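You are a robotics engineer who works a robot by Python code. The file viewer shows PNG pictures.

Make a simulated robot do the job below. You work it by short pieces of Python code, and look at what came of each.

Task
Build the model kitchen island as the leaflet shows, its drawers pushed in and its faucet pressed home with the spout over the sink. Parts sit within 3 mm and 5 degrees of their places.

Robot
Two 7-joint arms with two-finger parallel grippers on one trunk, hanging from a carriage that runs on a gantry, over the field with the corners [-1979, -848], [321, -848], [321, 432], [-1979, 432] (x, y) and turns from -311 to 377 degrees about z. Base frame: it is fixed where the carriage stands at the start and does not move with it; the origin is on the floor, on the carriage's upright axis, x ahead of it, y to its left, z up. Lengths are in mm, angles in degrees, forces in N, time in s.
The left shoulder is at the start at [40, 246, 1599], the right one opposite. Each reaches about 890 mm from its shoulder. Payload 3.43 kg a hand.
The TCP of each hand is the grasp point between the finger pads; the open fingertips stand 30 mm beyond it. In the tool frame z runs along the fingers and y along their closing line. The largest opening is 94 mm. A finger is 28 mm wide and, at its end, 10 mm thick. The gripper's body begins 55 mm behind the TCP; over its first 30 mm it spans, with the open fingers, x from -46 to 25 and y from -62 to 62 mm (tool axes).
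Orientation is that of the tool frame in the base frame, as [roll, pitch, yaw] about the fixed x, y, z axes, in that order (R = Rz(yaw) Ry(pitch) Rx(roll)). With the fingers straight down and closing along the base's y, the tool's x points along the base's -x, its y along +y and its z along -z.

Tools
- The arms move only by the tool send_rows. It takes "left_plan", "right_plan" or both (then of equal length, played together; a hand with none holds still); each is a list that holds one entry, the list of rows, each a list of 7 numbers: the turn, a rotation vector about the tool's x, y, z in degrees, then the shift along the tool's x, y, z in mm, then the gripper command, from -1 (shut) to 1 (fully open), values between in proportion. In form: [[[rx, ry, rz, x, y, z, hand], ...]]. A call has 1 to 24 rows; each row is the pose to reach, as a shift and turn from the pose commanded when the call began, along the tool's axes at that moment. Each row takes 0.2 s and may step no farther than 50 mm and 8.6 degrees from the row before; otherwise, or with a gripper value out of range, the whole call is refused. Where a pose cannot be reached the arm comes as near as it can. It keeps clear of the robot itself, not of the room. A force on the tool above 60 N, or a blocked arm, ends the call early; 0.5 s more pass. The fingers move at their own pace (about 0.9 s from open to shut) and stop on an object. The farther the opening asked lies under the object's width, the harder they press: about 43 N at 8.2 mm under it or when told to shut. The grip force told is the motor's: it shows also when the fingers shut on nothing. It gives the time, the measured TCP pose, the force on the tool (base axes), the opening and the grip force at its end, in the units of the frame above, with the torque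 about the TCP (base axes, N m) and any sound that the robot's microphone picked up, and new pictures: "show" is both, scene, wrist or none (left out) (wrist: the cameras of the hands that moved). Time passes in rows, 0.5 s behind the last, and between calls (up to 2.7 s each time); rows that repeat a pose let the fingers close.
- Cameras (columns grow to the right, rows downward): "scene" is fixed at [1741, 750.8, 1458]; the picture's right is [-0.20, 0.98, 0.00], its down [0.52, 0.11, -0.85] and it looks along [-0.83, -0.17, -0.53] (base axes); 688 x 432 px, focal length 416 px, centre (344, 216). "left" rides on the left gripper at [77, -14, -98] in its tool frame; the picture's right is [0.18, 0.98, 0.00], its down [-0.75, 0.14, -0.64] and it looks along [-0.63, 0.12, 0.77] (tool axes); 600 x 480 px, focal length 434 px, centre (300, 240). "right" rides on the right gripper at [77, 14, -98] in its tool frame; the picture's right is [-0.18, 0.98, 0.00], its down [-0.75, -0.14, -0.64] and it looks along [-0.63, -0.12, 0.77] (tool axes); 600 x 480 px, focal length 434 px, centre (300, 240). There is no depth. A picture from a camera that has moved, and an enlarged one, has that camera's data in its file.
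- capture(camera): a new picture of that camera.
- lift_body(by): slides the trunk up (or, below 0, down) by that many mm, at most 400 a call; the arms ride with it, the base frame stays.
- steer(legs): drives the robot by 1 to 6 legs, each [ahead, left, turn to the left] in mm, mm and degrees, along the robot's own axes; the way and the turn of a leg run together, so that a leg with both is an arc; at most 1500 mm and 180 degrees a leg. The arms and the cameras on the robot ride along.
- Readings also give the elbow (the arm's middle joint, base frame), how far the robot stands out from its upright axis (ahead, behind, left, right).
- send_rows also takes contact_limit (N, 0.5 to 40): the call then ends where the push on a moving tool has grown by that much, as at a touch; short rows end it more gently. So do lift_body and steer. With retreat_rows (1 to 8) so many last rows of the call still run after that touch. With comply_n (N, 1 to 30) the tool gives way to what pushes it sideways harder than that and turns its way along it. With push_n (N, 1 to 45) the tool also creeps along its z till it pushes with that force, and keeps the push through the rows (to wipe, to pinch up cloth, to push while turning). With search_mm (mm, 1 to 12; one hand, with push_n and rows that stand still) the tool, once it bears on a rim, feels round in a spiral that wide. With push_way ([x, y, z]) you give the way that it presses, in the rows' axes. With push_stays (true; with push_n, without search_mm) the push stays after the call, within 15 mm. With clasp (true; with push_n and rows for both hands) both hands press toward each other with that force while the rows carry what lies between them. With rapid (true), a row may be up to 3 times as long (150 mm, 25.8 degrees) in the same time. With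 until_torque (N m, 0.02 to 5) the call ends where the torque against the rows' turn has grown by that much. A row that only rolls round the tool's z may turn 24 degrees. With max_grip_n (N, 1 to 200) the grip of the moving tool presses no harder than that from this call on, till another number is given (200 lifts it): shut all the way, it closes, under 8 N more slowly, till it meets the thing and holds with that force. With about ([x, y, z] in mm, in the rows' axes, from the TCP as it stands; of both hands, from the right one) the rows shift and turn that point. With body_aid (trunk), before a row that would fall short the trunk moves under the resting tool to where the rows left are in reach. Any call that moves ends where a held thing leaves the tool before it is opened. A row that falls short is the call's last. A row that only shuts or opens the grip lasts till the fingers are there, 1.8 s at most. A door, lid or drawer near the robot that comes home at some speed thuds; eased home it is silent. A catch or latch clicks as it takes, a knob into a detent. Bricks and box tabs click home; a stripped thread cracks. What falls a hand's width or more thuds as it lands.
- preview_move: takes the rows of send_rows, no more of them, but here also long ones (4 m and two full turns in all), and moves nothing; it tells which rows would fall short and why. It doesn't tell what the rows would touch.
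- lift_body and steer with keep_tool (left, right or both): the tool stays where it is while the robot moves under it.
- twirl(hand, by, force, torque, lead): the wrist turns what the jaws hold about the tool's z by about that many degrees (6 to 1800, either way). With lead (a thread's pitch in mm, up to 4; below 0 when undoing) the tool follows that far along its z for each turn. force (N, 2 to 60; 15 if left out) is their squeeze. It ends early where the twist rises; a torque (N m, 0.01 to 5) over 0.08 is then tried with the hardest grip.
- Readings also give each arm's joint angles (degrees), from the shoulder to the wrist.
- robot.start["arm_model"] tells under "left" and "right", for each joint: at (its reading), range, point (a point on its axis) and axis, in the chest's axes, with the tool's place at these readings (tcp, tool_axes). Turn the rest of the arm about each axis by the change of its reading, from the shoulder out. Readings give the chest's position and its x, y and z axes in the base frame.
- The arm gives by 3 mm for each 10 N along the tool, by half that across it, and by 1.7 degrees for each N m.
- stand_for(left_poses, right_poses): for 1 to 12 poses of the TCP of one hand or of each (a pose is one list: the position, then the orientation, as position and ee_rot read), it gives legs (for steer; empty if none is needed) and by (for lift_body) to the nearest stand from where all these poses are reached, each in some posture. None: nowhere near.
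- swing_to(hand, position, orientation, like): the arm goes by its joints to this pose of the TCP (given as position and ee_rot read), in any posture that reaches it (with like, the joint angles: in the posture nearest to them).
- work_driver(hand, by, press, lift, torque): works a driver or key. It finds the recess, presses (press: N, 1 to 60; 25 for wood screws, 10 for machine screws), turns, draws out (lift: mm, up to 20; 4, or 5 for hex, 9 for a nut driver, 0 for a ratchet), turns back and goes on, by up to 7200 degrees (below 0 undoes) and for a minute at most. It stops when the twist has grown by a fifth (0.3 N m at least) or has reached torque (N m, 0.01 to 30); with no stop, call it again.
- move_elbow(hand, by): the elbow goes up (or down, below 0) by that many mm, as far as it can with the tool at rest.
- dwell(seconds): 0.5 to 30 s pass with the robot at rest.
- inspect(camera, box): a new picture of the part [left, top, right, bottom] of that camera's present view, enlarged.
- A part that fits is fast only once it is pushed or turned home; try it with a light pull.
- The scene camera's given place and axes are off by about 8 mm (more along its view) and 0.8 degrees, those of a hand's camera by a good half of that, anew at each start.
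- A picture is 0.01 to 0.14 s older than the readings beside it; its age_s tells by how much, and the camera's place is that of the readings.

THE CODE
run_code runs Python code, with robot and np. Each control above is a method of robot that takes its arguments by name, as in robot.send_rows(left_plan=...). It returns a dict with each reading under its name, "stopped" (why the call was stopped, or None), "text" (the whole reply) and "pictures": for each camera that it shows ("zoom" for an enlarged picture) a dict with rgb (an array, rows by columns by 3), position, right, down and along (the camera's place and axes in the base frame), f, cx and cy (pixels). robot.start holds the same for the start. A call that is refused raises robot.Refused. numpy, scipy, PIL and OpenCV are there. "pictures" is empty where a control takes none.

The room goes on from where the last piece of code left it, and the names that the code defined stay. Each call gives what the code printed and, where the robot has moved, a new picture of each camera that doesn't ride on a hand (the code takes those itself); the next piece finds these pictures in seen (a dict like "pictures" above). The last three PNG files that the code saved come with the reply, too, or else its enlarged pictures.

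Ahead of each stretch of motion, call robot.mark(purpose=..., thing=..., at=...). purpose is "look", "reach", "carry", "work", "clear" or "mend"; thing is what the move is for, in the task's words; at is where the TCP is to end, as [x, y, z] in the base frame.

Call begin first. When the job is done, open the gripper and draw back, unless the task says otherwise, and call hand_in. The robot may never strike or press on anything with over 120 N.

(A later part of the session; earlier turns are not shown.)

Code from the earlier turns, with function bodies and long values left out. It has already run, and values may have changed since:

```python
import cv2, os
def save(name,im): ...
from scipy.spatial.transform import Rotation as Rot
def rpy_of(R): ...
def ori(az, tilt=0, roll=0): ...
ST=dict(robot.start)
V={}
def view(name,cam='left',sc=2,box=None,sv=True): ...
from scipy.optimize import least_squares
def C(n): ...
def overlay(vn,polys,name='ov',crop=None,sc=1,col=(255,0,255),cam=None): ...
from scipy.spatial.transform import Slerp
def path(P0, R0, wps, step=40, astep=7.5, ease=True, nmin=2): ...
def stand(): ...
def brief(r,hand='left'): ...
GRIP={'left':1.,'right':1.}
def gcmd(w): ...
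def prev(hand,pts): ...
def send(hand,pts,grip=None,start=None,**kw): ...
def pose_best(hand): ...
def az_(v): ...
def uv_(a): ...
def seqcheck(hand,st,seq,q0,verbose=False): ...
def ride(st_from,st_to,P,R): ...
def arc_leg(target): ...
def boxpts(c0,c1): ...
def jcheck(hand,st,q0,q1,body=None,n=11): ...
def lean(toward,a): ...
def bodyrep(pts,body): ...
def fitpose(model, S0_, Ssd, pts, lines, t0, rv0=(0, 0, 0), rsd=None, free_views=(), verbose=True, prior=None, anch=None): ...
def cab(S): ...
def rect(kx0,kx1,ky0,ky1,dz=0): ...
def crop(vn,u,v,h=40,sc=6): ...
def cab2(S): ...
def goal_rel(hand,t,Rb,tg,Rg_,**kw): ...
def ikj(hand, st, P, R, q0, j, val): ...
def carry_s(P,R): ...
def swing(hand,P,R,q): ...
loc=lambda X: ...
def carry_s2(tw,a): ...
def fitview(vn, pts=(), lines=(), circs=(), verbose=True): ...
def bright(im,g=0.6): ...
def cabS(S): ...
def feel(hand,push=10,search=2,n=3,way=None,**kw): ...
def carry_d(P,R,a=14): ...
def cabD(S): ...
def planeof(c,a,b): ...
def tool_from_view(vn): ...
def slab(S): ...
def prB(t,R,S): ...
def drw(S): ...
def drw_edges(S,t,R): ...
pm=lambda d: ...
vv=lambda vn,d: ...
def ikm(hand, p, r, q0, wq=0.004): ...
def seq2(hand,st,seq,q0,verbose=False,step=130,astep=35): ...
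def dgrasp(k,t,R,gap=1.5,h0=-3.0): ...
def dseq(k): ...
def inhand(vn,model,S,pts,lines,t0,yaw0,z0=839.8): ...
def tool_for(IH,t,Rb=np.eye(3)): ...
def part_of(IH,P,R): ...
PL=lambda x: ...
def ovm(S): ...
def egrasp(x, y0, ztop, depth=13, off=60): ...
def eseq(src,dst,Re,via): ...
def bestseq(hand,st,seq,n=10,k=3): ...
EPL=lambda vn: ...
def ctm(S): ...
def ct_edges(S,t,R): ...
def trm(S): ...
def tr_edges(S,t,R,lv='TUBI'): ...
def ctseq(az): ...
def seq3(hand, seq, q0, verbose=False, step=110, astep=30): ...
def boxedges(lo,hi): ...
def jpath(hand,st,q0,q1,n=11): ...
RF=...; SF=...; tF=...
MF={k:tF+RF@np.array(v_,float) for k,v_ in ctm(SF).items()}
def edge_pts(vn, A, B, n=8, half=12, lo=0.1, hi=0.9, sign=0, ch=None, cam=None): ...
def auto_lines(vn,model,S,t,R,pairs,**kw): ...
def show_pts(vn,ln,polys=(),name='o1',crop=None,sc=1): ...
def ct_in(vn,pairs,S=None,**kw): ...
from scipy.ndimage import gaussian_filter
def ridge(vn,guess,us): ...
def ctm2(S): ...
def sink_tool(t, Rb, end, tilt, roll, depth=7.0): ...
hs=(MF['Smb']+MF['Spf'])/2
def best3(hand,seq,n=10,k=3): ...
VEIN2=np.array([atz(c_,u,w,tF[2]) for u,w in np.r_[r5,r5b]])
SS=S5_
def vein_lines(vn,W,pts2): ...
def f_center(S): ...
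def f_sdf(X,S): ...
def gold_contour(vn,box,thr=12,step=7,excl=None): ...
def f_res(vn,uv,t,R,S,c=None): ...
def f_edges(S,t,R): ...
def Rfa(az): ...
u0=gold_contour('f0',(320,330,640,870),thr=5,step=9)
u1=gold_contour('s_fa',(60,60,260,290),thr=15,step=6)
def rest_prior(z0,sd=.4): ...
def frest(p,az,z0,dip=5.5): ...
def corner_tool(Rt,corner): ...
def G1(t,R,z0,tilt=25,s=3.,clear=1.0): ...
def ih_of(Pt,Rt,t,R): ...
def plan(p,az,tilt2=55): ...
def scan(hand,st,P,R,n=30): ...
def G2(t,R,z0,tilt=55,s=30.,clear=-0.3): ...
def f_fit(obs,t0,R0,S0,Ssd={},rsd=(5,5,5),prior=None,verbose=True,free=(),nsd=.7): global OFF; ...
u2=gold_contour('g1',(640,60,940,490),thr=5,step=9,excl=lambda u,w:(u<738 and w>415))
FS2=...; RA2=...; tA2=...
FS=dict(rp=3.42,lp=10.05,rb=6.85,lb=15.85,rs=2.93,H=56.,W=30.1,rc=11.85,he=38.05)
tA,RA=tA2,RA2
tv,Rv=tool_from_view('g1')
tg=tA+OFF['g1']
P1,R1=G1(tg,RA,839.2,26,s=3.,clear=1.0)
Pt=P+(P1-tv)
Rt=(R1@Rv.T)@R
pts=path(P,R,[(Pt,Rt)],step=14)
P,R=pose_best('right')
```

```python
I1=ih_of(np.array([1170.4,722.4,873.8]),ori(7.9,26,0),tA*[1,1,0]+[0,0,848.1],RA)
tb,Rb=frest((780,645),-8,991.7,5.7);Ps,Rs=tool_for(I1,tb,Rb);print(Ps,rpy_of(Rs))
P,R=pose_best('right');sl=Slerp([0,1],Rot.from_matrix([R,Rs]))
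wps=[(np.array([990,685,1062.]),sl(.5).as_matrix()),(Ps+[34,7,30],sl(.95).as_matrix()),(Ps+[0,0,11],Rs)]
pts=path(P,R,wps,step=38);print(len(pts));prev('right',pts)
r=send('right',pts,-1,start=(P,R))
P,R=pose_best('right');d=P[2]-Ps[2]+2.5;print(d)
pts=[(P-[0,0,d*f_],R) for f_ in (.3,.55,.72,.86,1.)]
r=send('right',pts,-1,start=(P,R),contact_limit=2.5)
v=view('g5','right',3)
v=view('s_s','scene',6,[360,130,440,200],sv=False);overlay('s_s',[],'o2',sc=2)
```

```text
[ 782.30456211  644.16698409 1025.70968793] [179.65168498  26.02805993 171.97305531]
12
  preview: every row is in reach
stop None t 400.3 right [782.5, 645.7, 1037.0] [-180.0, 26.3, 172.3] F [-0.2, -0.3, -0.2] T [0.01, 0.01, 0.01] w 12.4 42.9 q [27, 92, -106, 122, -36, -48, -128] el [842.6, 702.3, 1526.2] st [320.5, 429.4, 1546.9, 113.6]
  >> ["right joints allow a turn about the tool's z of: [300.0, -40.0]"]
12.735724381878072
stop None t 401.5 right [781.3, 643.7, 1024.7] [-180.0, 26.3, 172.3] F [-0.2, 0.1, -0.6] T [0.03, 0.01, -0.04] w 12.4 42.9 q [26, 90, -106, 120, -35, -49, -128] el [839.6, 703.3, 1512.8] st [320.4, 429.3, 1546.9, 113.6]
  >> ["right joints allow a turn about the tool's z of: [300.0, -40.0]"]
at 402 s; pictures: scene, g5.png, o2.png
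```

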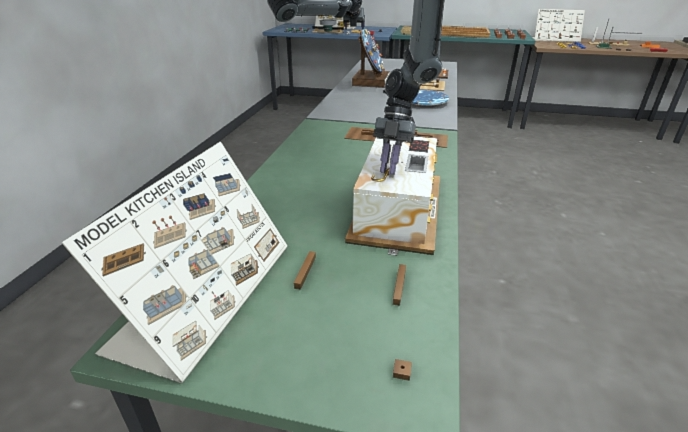

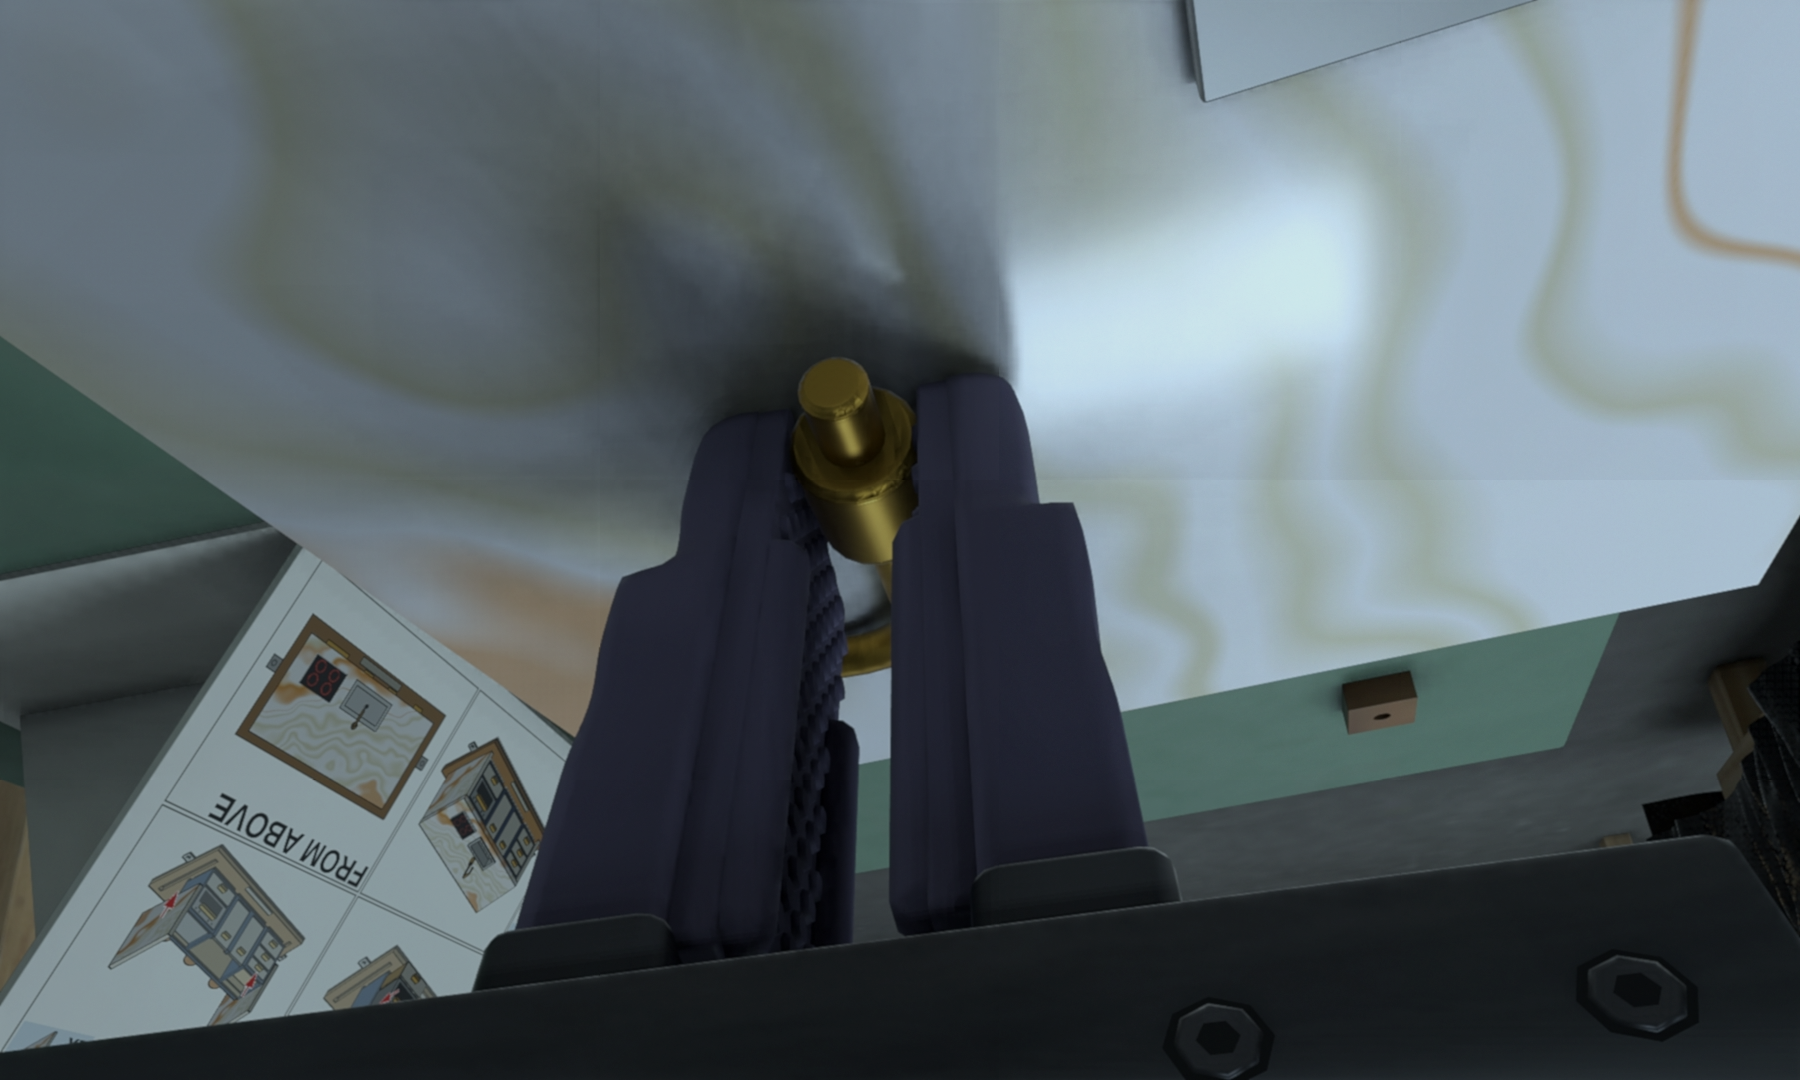

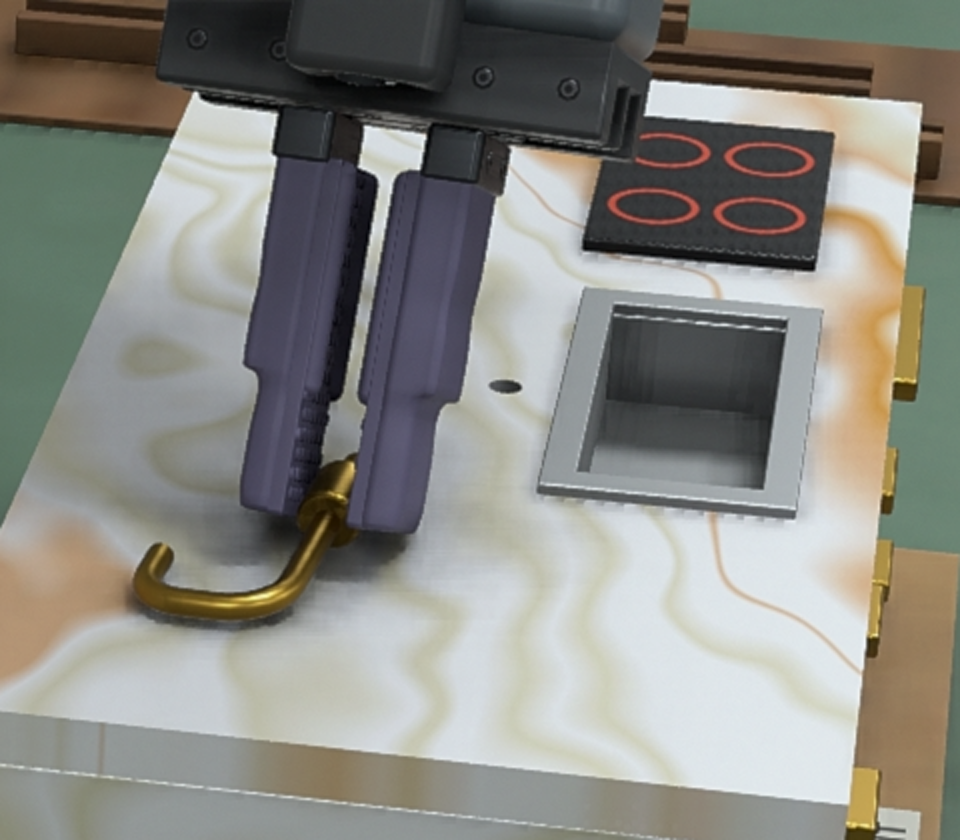

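```python
P,R=pose_best('right')
P2,R2=G2(tb,Rb,991.7,54)
robot.mark(purpose='reach',thing='faucet',at=[float(x) for x in P2])
r=send('right',[(P,R)],gcmd(25),start=(P,R))
v=view('g6','right',3,sv=False)
v=view('s_t','scene',6,[360,130,440,200],sv=False)
save('o1.png',np.hstack([V['g6']['rgb'][200:800,550:1200],cv2.resize(V['s_t']['rgb'][180:380,20:260],None,fx=3,fy=3,interpolation=cv2.INTER_CUBIC)]))
P,R=pose_best('right');sl=Slerp([0,1],Rot.from_matrix([R,R2]))
wps=[(P+[4,-0.5,13],sl(.12).as_matrix()),((P+P2)/2+[0,0,22],sl(.55).as_matrix()),(P2+[0,0,17],R2)]
pts=path(P,R,wps,step=25,astep=7.6);print(len(pts));prev('right',pts)
tips=np.array([[a*14,0,30.4] for a in(-1,1)]);bodyrep(pts+[pts[-1]],tips)
print(seq3('right',[(stand(),P,R)]+[(stand(),*w) for w in wps],ST['right_joint angles'],True))
```

```text
stop None t 402.3 right [781.4, 644.2, 1024.3] [-180.0, 26.2, 172.3] F [-0.1, 0.1, 0.7] T [0.02, 0.0, -0.01] w 25.6 0.1 q [26, 90, -106, 120, -35, -48, -128] el [839.6, 703.3, 1512.8] st [320.4, 429.4, 1546.9, 113.6]
  >> ["right joints allow a turn about the tool's z of: [300.0, -40.0]"]
12
  preview: every row is in reach
    [ 784.  644. 1031.] [782. 641. 998.] [ 808.  644. 1008.]
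    [ 791.  643. 1041.] [ 781.  641. 1009.] [ 808.  645. 1013.]
    [ 798.  642. 1044.] [ 781.  641. 1012.] [ 808.  645. 1016.]
    [ 807.  641. 1044.] [ 782.  641. 1011.] [ 808.  644. 1022.]
    [ 816.  640. 1042.] [ 786.  641. 1010.] [ 808.  644. 1027.]
    [ 824.  639. 1038.] [ 792.  641. 1009.] [ 809.  643. 1031.]
    [ 826.  639. 1038.] [ 793.  641. 1008.] [ 810.  643. 1031.]
    [320, 429, 1547, 114] [ 786.  644. 1038.] [  17   98 -103  122  -16  -38 -143] 22 0.0 [ 846.  690. 1559.]
    [320, 429, 1547, 114] [ 804.  641. 1045.] [ -21  100  -88  106   28    9 -150] 22 0.0 [ 837.  710. 1571.]
    [320, 429, 1547, 114] [ 826.  639. 1038.] [ -47   72  -61   60   67   58 -120] 17 0.0 [ 852.  613. 1447.]
(0.0, 17, 1447, [-47, 72, -61, 60, 67, 58, -120])
at 402 s; pictures: scene, o1.png
```

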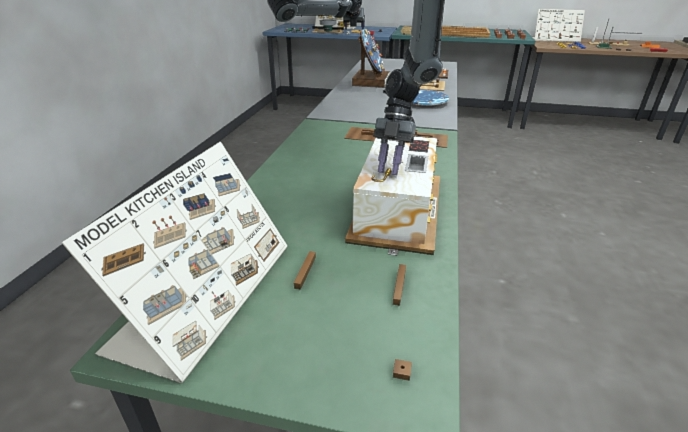

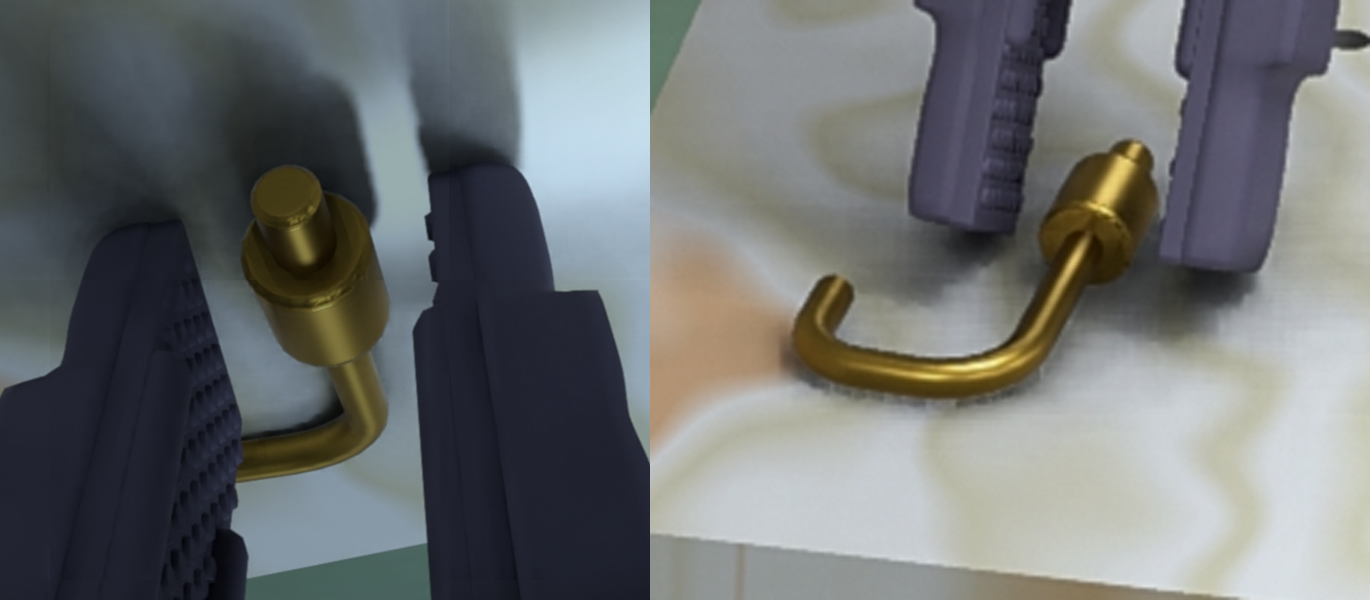

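```python
r=send('right',pts,gcmd(21),start=(P,R))
v=view('g7','right',3)
overlay('g7',f_edges(FS,tb,Rb)+ct_edges(SF,tF,RF),'g7')
v=view('s_u','scene',6,[350,130,440,205],sv=False);overlay('s_u',[],'o2',sc=2)
```

```text
stop None t 405.2 right [826.8, 637.2, 1039.2] [179.8, -54.0, 171.9] F [-0.2, -1.0, -1.0] T [0.01, -0.01, -0.04] w 21.6 0.1 q [-30, 70, -88, 51, 83, 50, -107] el [837.6, 619.4, 1420.3] st [320.1, 428.4, 1548.3, 113.6]
  >> ["right joints allow a turn about the tool's z of: [310.0, -60.0]"]
at 405 s; pictures: scene, g7.png, o2.png
```

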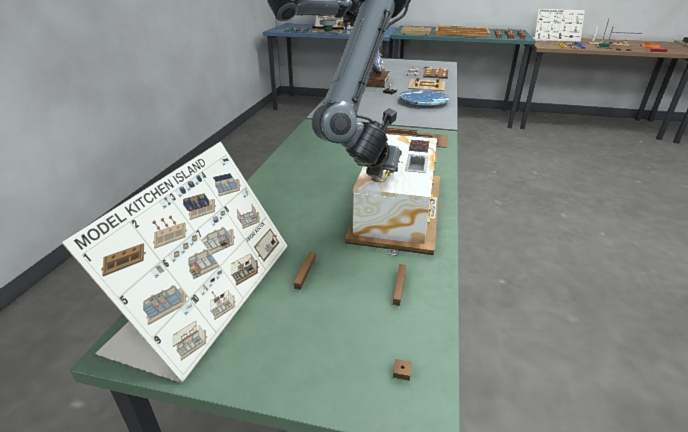

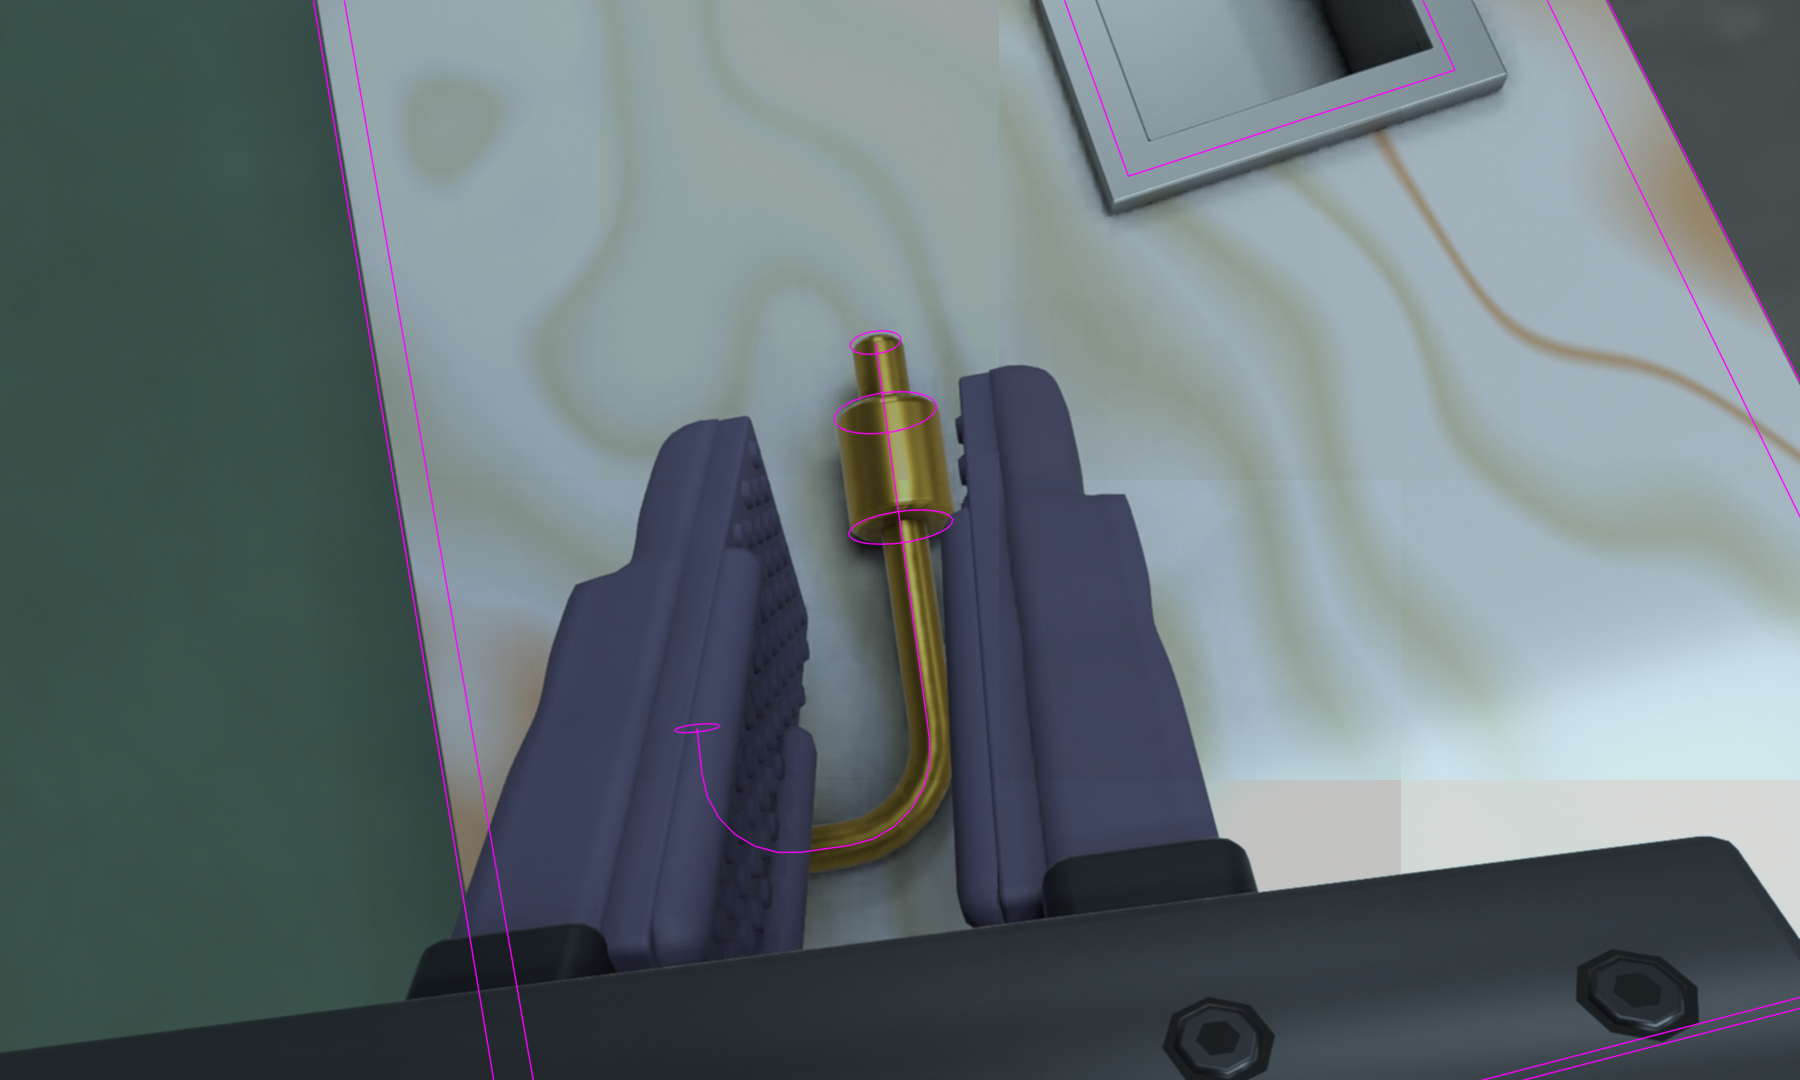

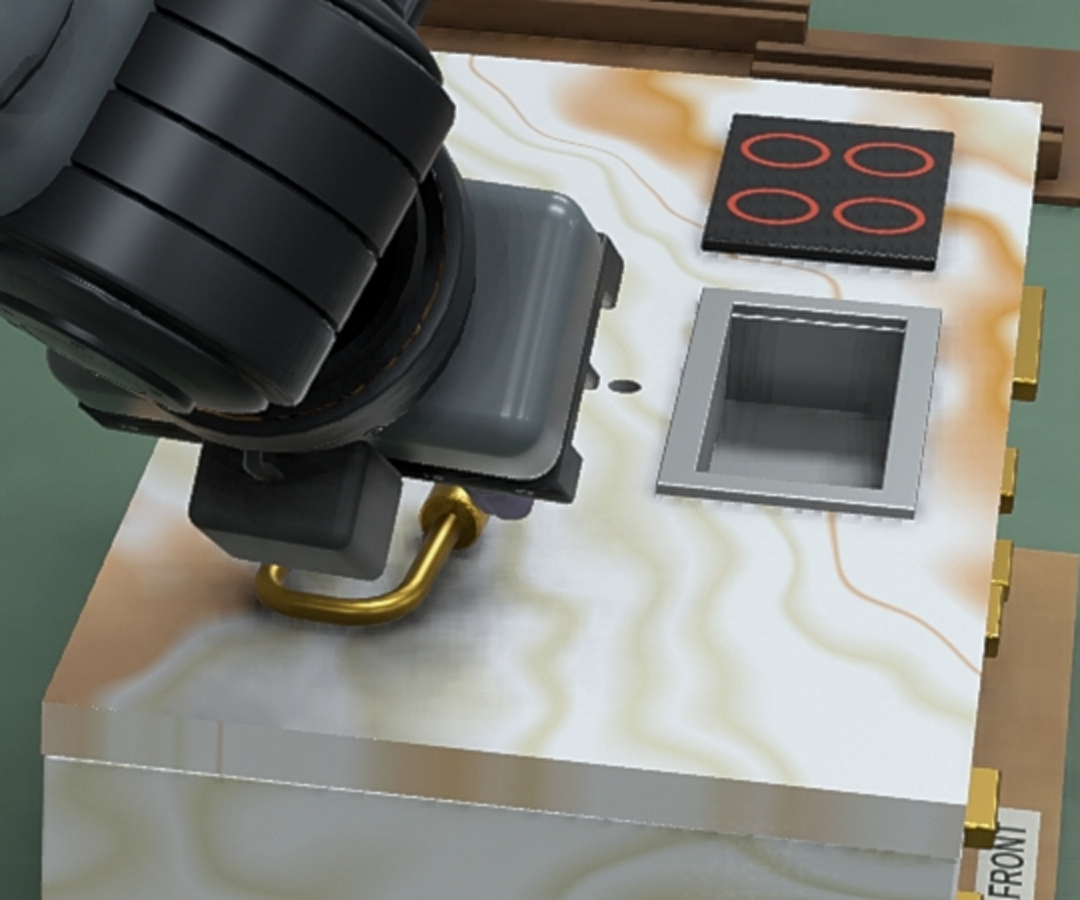

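```python
tSk=np.array([hs[0],hs[1],991.64-25.5]);MS={k:tSk+np.array(v_,float) for k,v_ in trm(SS).items()}
def ridge_cols(vn,guess,us): return ridge(vn,guess,us)
r7=ridge('g7',[(1385,140),(1450,245),(1500,315),(1550,346),(1600,358),(1650,370),(1700,392),(1790,450)],range(1500,1780,30))
for it in range(2):
    fitview('g7',pts=[(MS['Tpb'],1114,202),(MS['Tpf'],1506,72),(MS['Ipb'],1149,141),(MS['Ipf'],1433,47)],lines=[(MF['Tmb'],MF['Tpb'],317,0),(MF['Tmb'],MF['Tpb'],467,890),(MF['Tmf'],MF['Tpf'],1606,0),(MF['Tmf'],MF['Tpf'],1799,385)]+vein_lines('g7',VEIN2,r7),verbose=it==1)
def gold2(vn,box,thr,step=8,excl=None,ch=(1,0,-1)):
    return gold_contour(vn,box,thr,step,excl)
u7=gold_contour('g7',(800,315,965,890),thr=12,step=8,excl=lambda u,w:(u<818) or (u>940 and 640<w<790) or (u>945 and w>505))
u7s=gold_contour('s_t',(50,215,200,320),thr=35,step=5)
tb2,Rb2,_=f_fit([('g7',u7,.2),('s_t',u7s,.6)],tb,Rb,FS,prior=rest_prior(991.65,.25))
show_pts('g7',[('g7',0,0,u,w) for u,w in u7],f_edges(FS,tb2,Rb2),'o1',crop=(700,300,1100,900),sc=2);show_pts('s_t',[('s_t',0,0,u,w) for u,w in u7s],f_edges(FS,tb2,Rb2),'o2',crop=(20,180,260,380),sc=4)
tv,Rv=tool_from_view('g7');print(tv.round(2),rpy_of(Rv).round(2))
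P2,R2=G2(tb2,Rb2,991.65,54);print(P2.round(2),rpy_of(R2).round(2))
P,R=pose_best('right');Pt=P+(P2-tv);Rt=(R2@Rv.T)@R
pts=path(P,R,[(Pt,Rt)],step=7);prev('right',pts)
```

```text
g7 noise [-0.4  -0.14 -0.6  -0.12  0.04 -0.19] res [-3.   2.2 -0.8  6.  -1.8  2.6 -1.9  4.8  1.2 -1.3  1.4  0.9  2.4  2.4
 -1.8  2.5  0.   4.3  1.8  1.6  1.4  1.4]
t [779.59 644.8  998.95] +- [0.08 0.04 0.2  0.95 0.45 0.12] axis [ 0.989 -0.129 -0.073] spout [-0.132 -0.991 -0.026] {} [0.13, 2.96] {}
[ 826.16  638.06 1037.67] [179.58 -53.94 172.2 ]
[ 825.49  638.79 1020.54] [180.   -54.   172.54]
  preview: every row is in reach
at 405 s; pictures: scene, o1.png, o2.png
```

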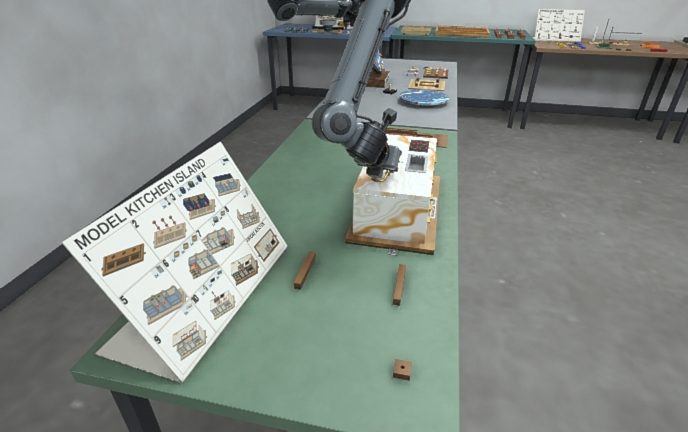

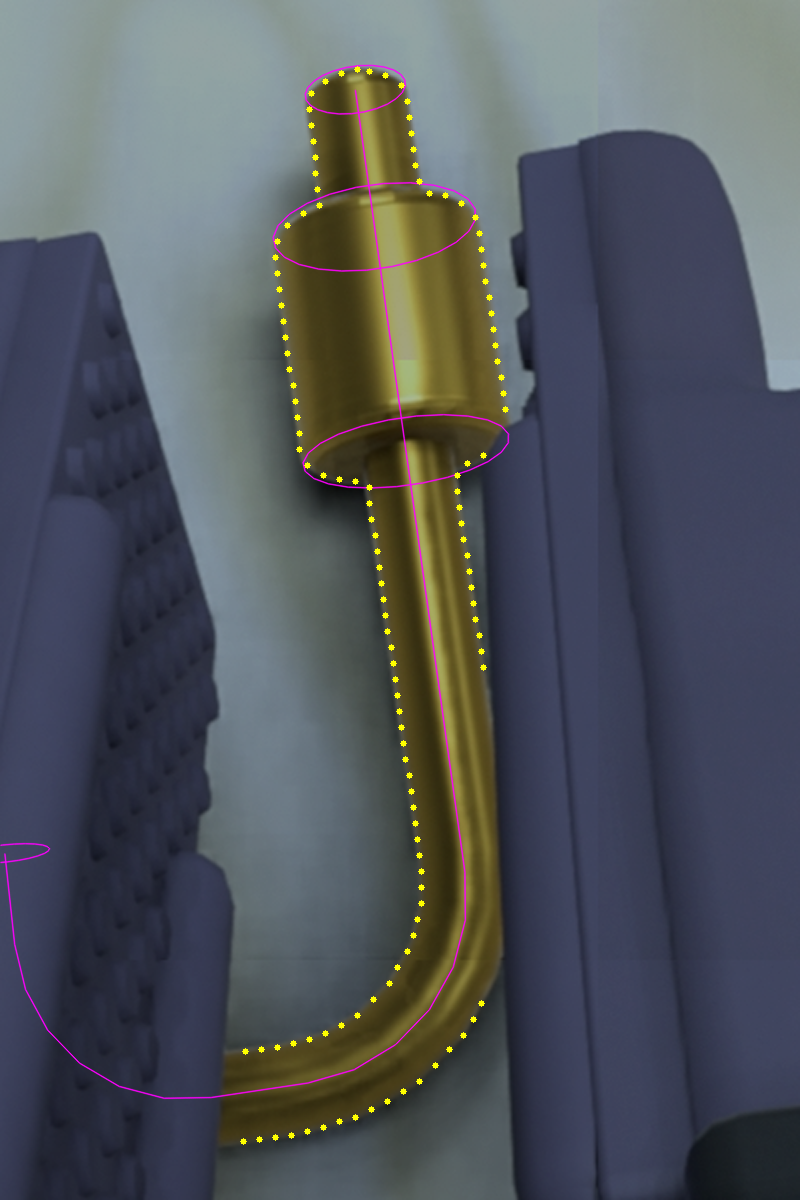

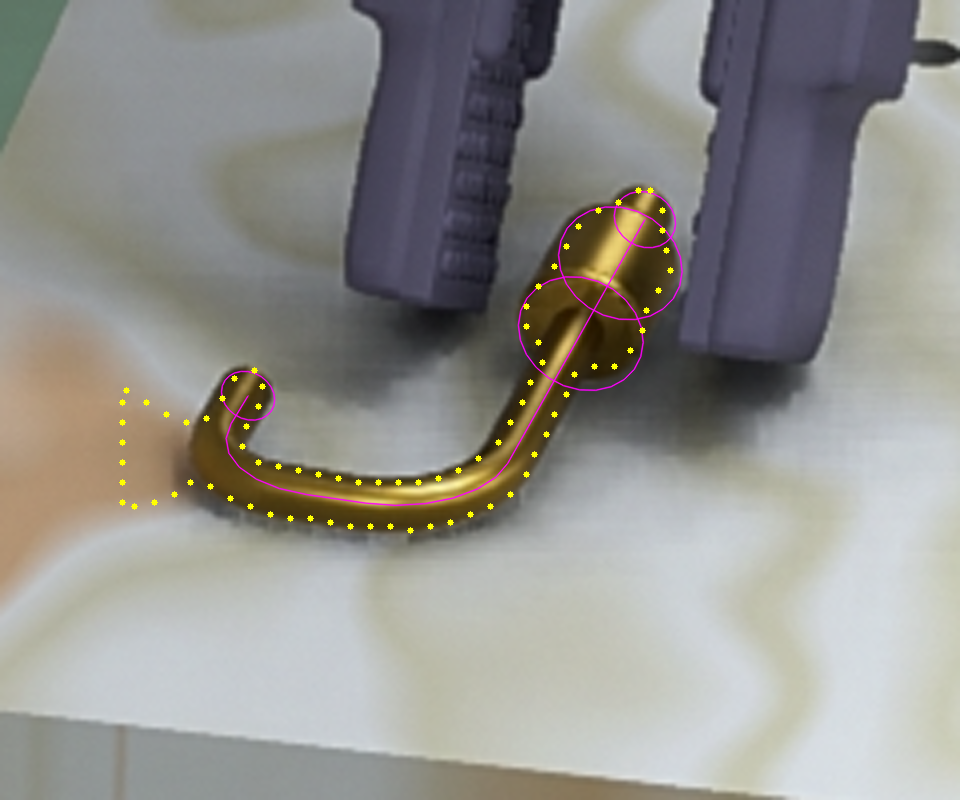

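```python
tb2,Rb2,_=f_fit([('g7',u7,.2)],tb,Rb,FS,prior=rest_prior(991.65,.15))
P2,R2=G2(tb2,Rb2,991.65,54,s=30.,clear=-0.2);print(P2.round(2),rpy_of(R2).round(2))
P,R=pose_best('right');Pt=P+(P2-tv);Rt=(R2@Rv.T)@R
pts=path(P,R,[(Pt,Rt)],step=6);prev('right',pts)
r=send('right',pts,GRIP['right'],start=(P,R),contact_limit=3)
v=view('g8','right',3)
```

```text
t [779.51 644.78 998.81] +- [0.09 0.04 0.22 0.63 0.35 0.11] axis [ 0.989 -0.128 -0.073] spout [-0.129 -0.992 -0.006] {} [0.14] {}
[ 825.41  638.86 1020.64] [180.   -54.   172.64]
  preview: every row is in reach
stop None t 406.6 right [826.6, 639.5, 1022.0] [-179.6, -54.1, 172.2] F [-0.3, -0.5, 0.5] T [-0.01, -0.02, -0.02] w 21.6 0.0 q [-35, 66, -76, 48, 77, 57, -110] el [838.6, 606.0, 1411.0] st [320.1, 428.3, 1548.5, 113.6]
  >> ["right joints allow a turn about the tool's z of: [320.0, -60.0]"]
at 407 s; pictures: scene, g8.png
```

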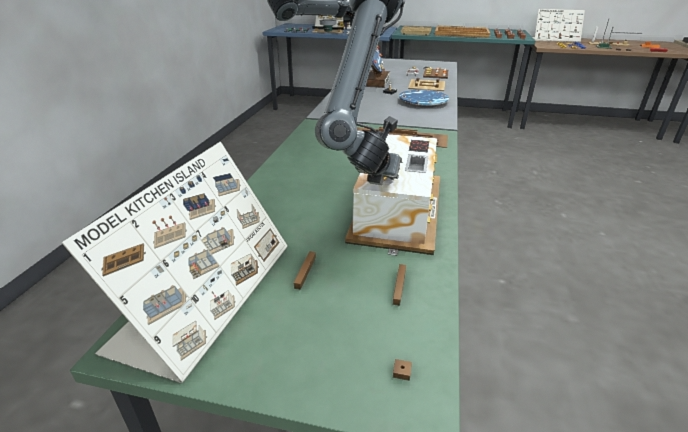

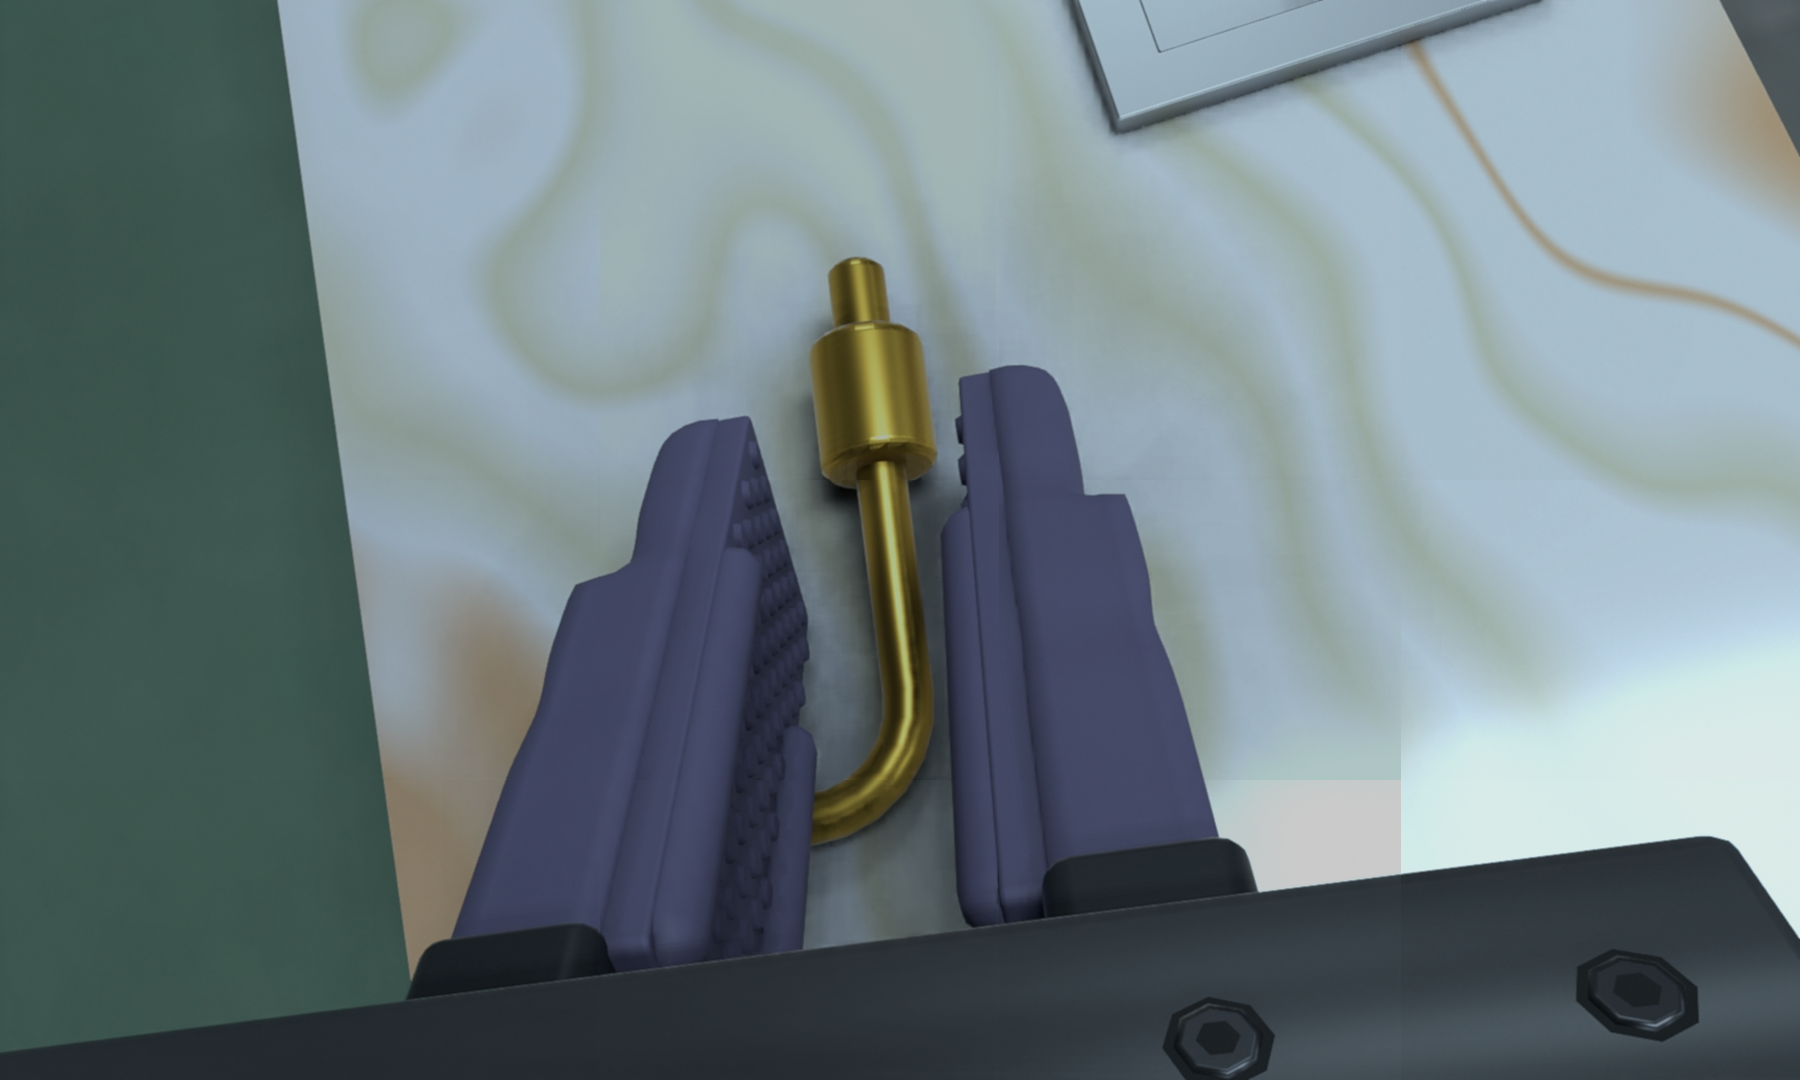

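```python
r8=ridge('g8',[(1420,50),(1480,160),(1530,230),(1580,270),(1630,286),(1700,297),(1750,316),(1795,341)],range(1530,1785,28))
for it in range(2):
    fitview('g8',pts=[(MS['Tpb'],1119,121),(MS['Ipb'],1160,52)],lines=[(MF['Tmb'],MF['Tpb'],277,0),(MF['Tmb'],MF['Tpb'],410,978),(MF['Tmf'],MF['Tpf'],1719,0),(MF['Tmf'],MF['Tpf'],1799,158)]+vein_lines('g8',VEIN2,r8),verbose=it==1)
u8=gold_contour('g8',(790,240,965,860),thr=12,step=7,excl=lambda u,w:(u<820 and w>700))
u6=gold_contour('g6',(770,345,960,700),thr=10,step=8,excl=lambda u,w:(u<796 and w>600))
def gold_dark(vn,box,step=5,lum=None,excl=None):
    x0,y0,x1,y1=box;im=V[vn]['rgb'][y0:y1,x0:x1].astype(float);g=gaussian_filter(im[...,2]/(im[...,0]+im[...,1]+10)*2,.6)
    m=(g<lum).astype(np.uint8);cs=cv2.findContours(m,cv2.RETR_EXTERNAL,cv2.CHAIN_APPROX_NONE)[0];c=max(cs,key=len)[:,0,:][::step]+[x0+.5,y0+.5]
    return c if excl is None else c[~np.array([excl(*p) for p in c])]
u7s=gold_dark('s_t',(60,215,200,320),4,.62)
tb3,Rb3,_=f_fit([('g7',u7,.2),('g8',u8,.2),('g6',u6,.2),('s_t',u7s,.4)],tb2,Rb2,FS,prior=rest_prior(991.65,.6),free=('g6','g7','g8'),nsd=.5)
print('dip',np.degrees(np.arcsin(-Rb3[2,2])).round(2))
tv,Rv=tool_from_view('g8');cs=tv+np.array([[-14,0,30.4],[14,0,30.4]])@Rv.T;print(tv.round(2),rpy_of(Rv).round(2),'corner z',cs[0,2]-991.65,'in faucet frame',((cs-tb3-OFF['g8'])@Rb3).round(1))
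show_pts('s_t',[('s_t',0,0,u,w) for u,w in u7s],f_edges(FS,tb3,Rb3),'o2',crop=(20,180,260,380),sc=4)
```

```text
g8 noise [ 0.2   0.36  0.25 -0.05  0.09 -0.14] res [-3.4  2.1 -3.6  5.4  1.1  0.9  0.8  1.   1.4  1.4  1.  -3.   2.1 -0.1
 -1.5  2.4  1.   1. ]
t [779.33 644.2  999.05] +- [0.38 0.11 0.21 0.35 0.17 0.06] axis [ 0.987 -0.132 -0.088] spout [-0.133 -0.991 -0.003] {} [0.14, 0.11, 0.13, 0.35] {'g6': [4.18, -0.47, -1.3], 'g7': [0.12, 0.62, -0.4], 'g8': [-0.34, 0.68, -0.5]}
dip 5.05
[ 826.47  638.88 1020.61] [-179.72  -54.03  172.45] corner z -0.22736983012077872 in faucet frame [[-4.3 -0.1 32. ]
 [16.8 -0.2 13.6]]
at 407 s; pictures: o2.png
```

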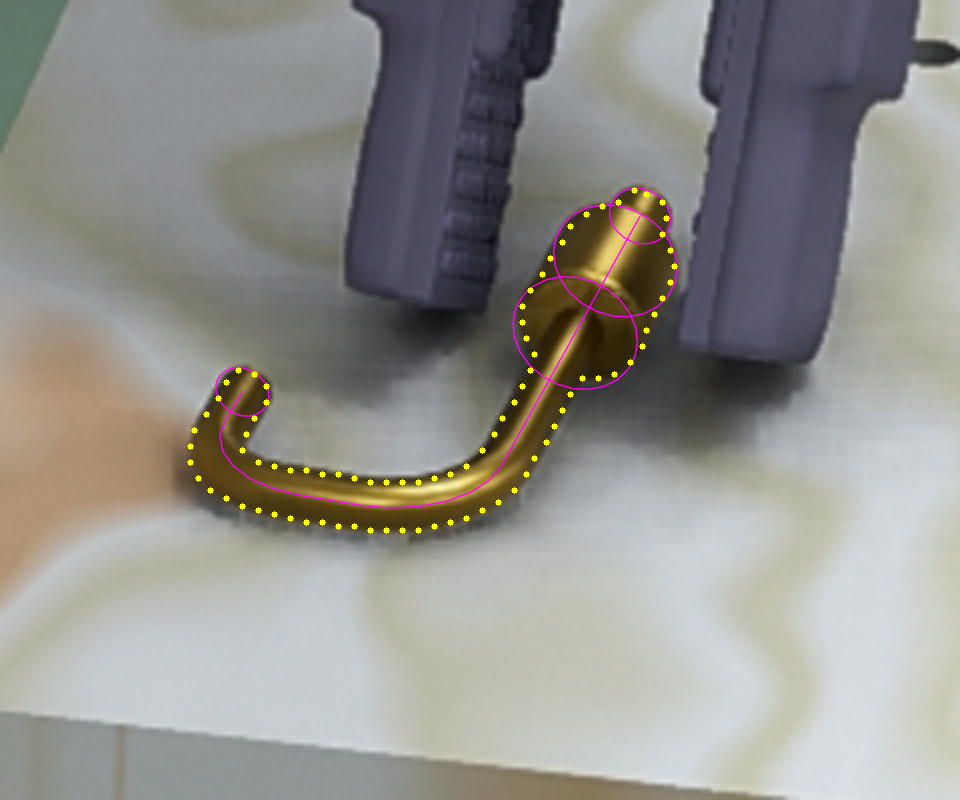

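```python
P,R=pose_best('right')
r=send('right',[(P,R)],-1,start=(P,R))
v=view('g9','right',3,sv=False)
overlay('g8',f_edges(FS,tb3+OFF['g8'],Rb3),'o2',crop=(600,200,1150,900))
im=overlay('g9',f_edges(FS,tb3+OFF['g8'],Rb3),'o1',crop=(600,200,1150,900),cam=C('g8'),sc=1)
v=view('s_v','scene',6,[350,130,440,205],sv=False);overlay('s_v',[],'o3',sc=2)
```

```text
stop None t 407.3 right [826.7, 638.0, 1020.9] [-179.6, -54.1, 172.3] F [0.4, -0.6, 1.0] T [0.02, -0.04, 0.01] w 4.2 42.9 q [-35, 66, -76, 48, 77, 57, -110] el [836.1, 607.9, 1413.8] st [320.1, 428.4, 1548.5, 113.6]
  >> ["right joints allow a turn about the tool's z of: [320.0, -60.0]"]
at 407 s; pictures: scene, o2.png, o1.png, o3.png
```

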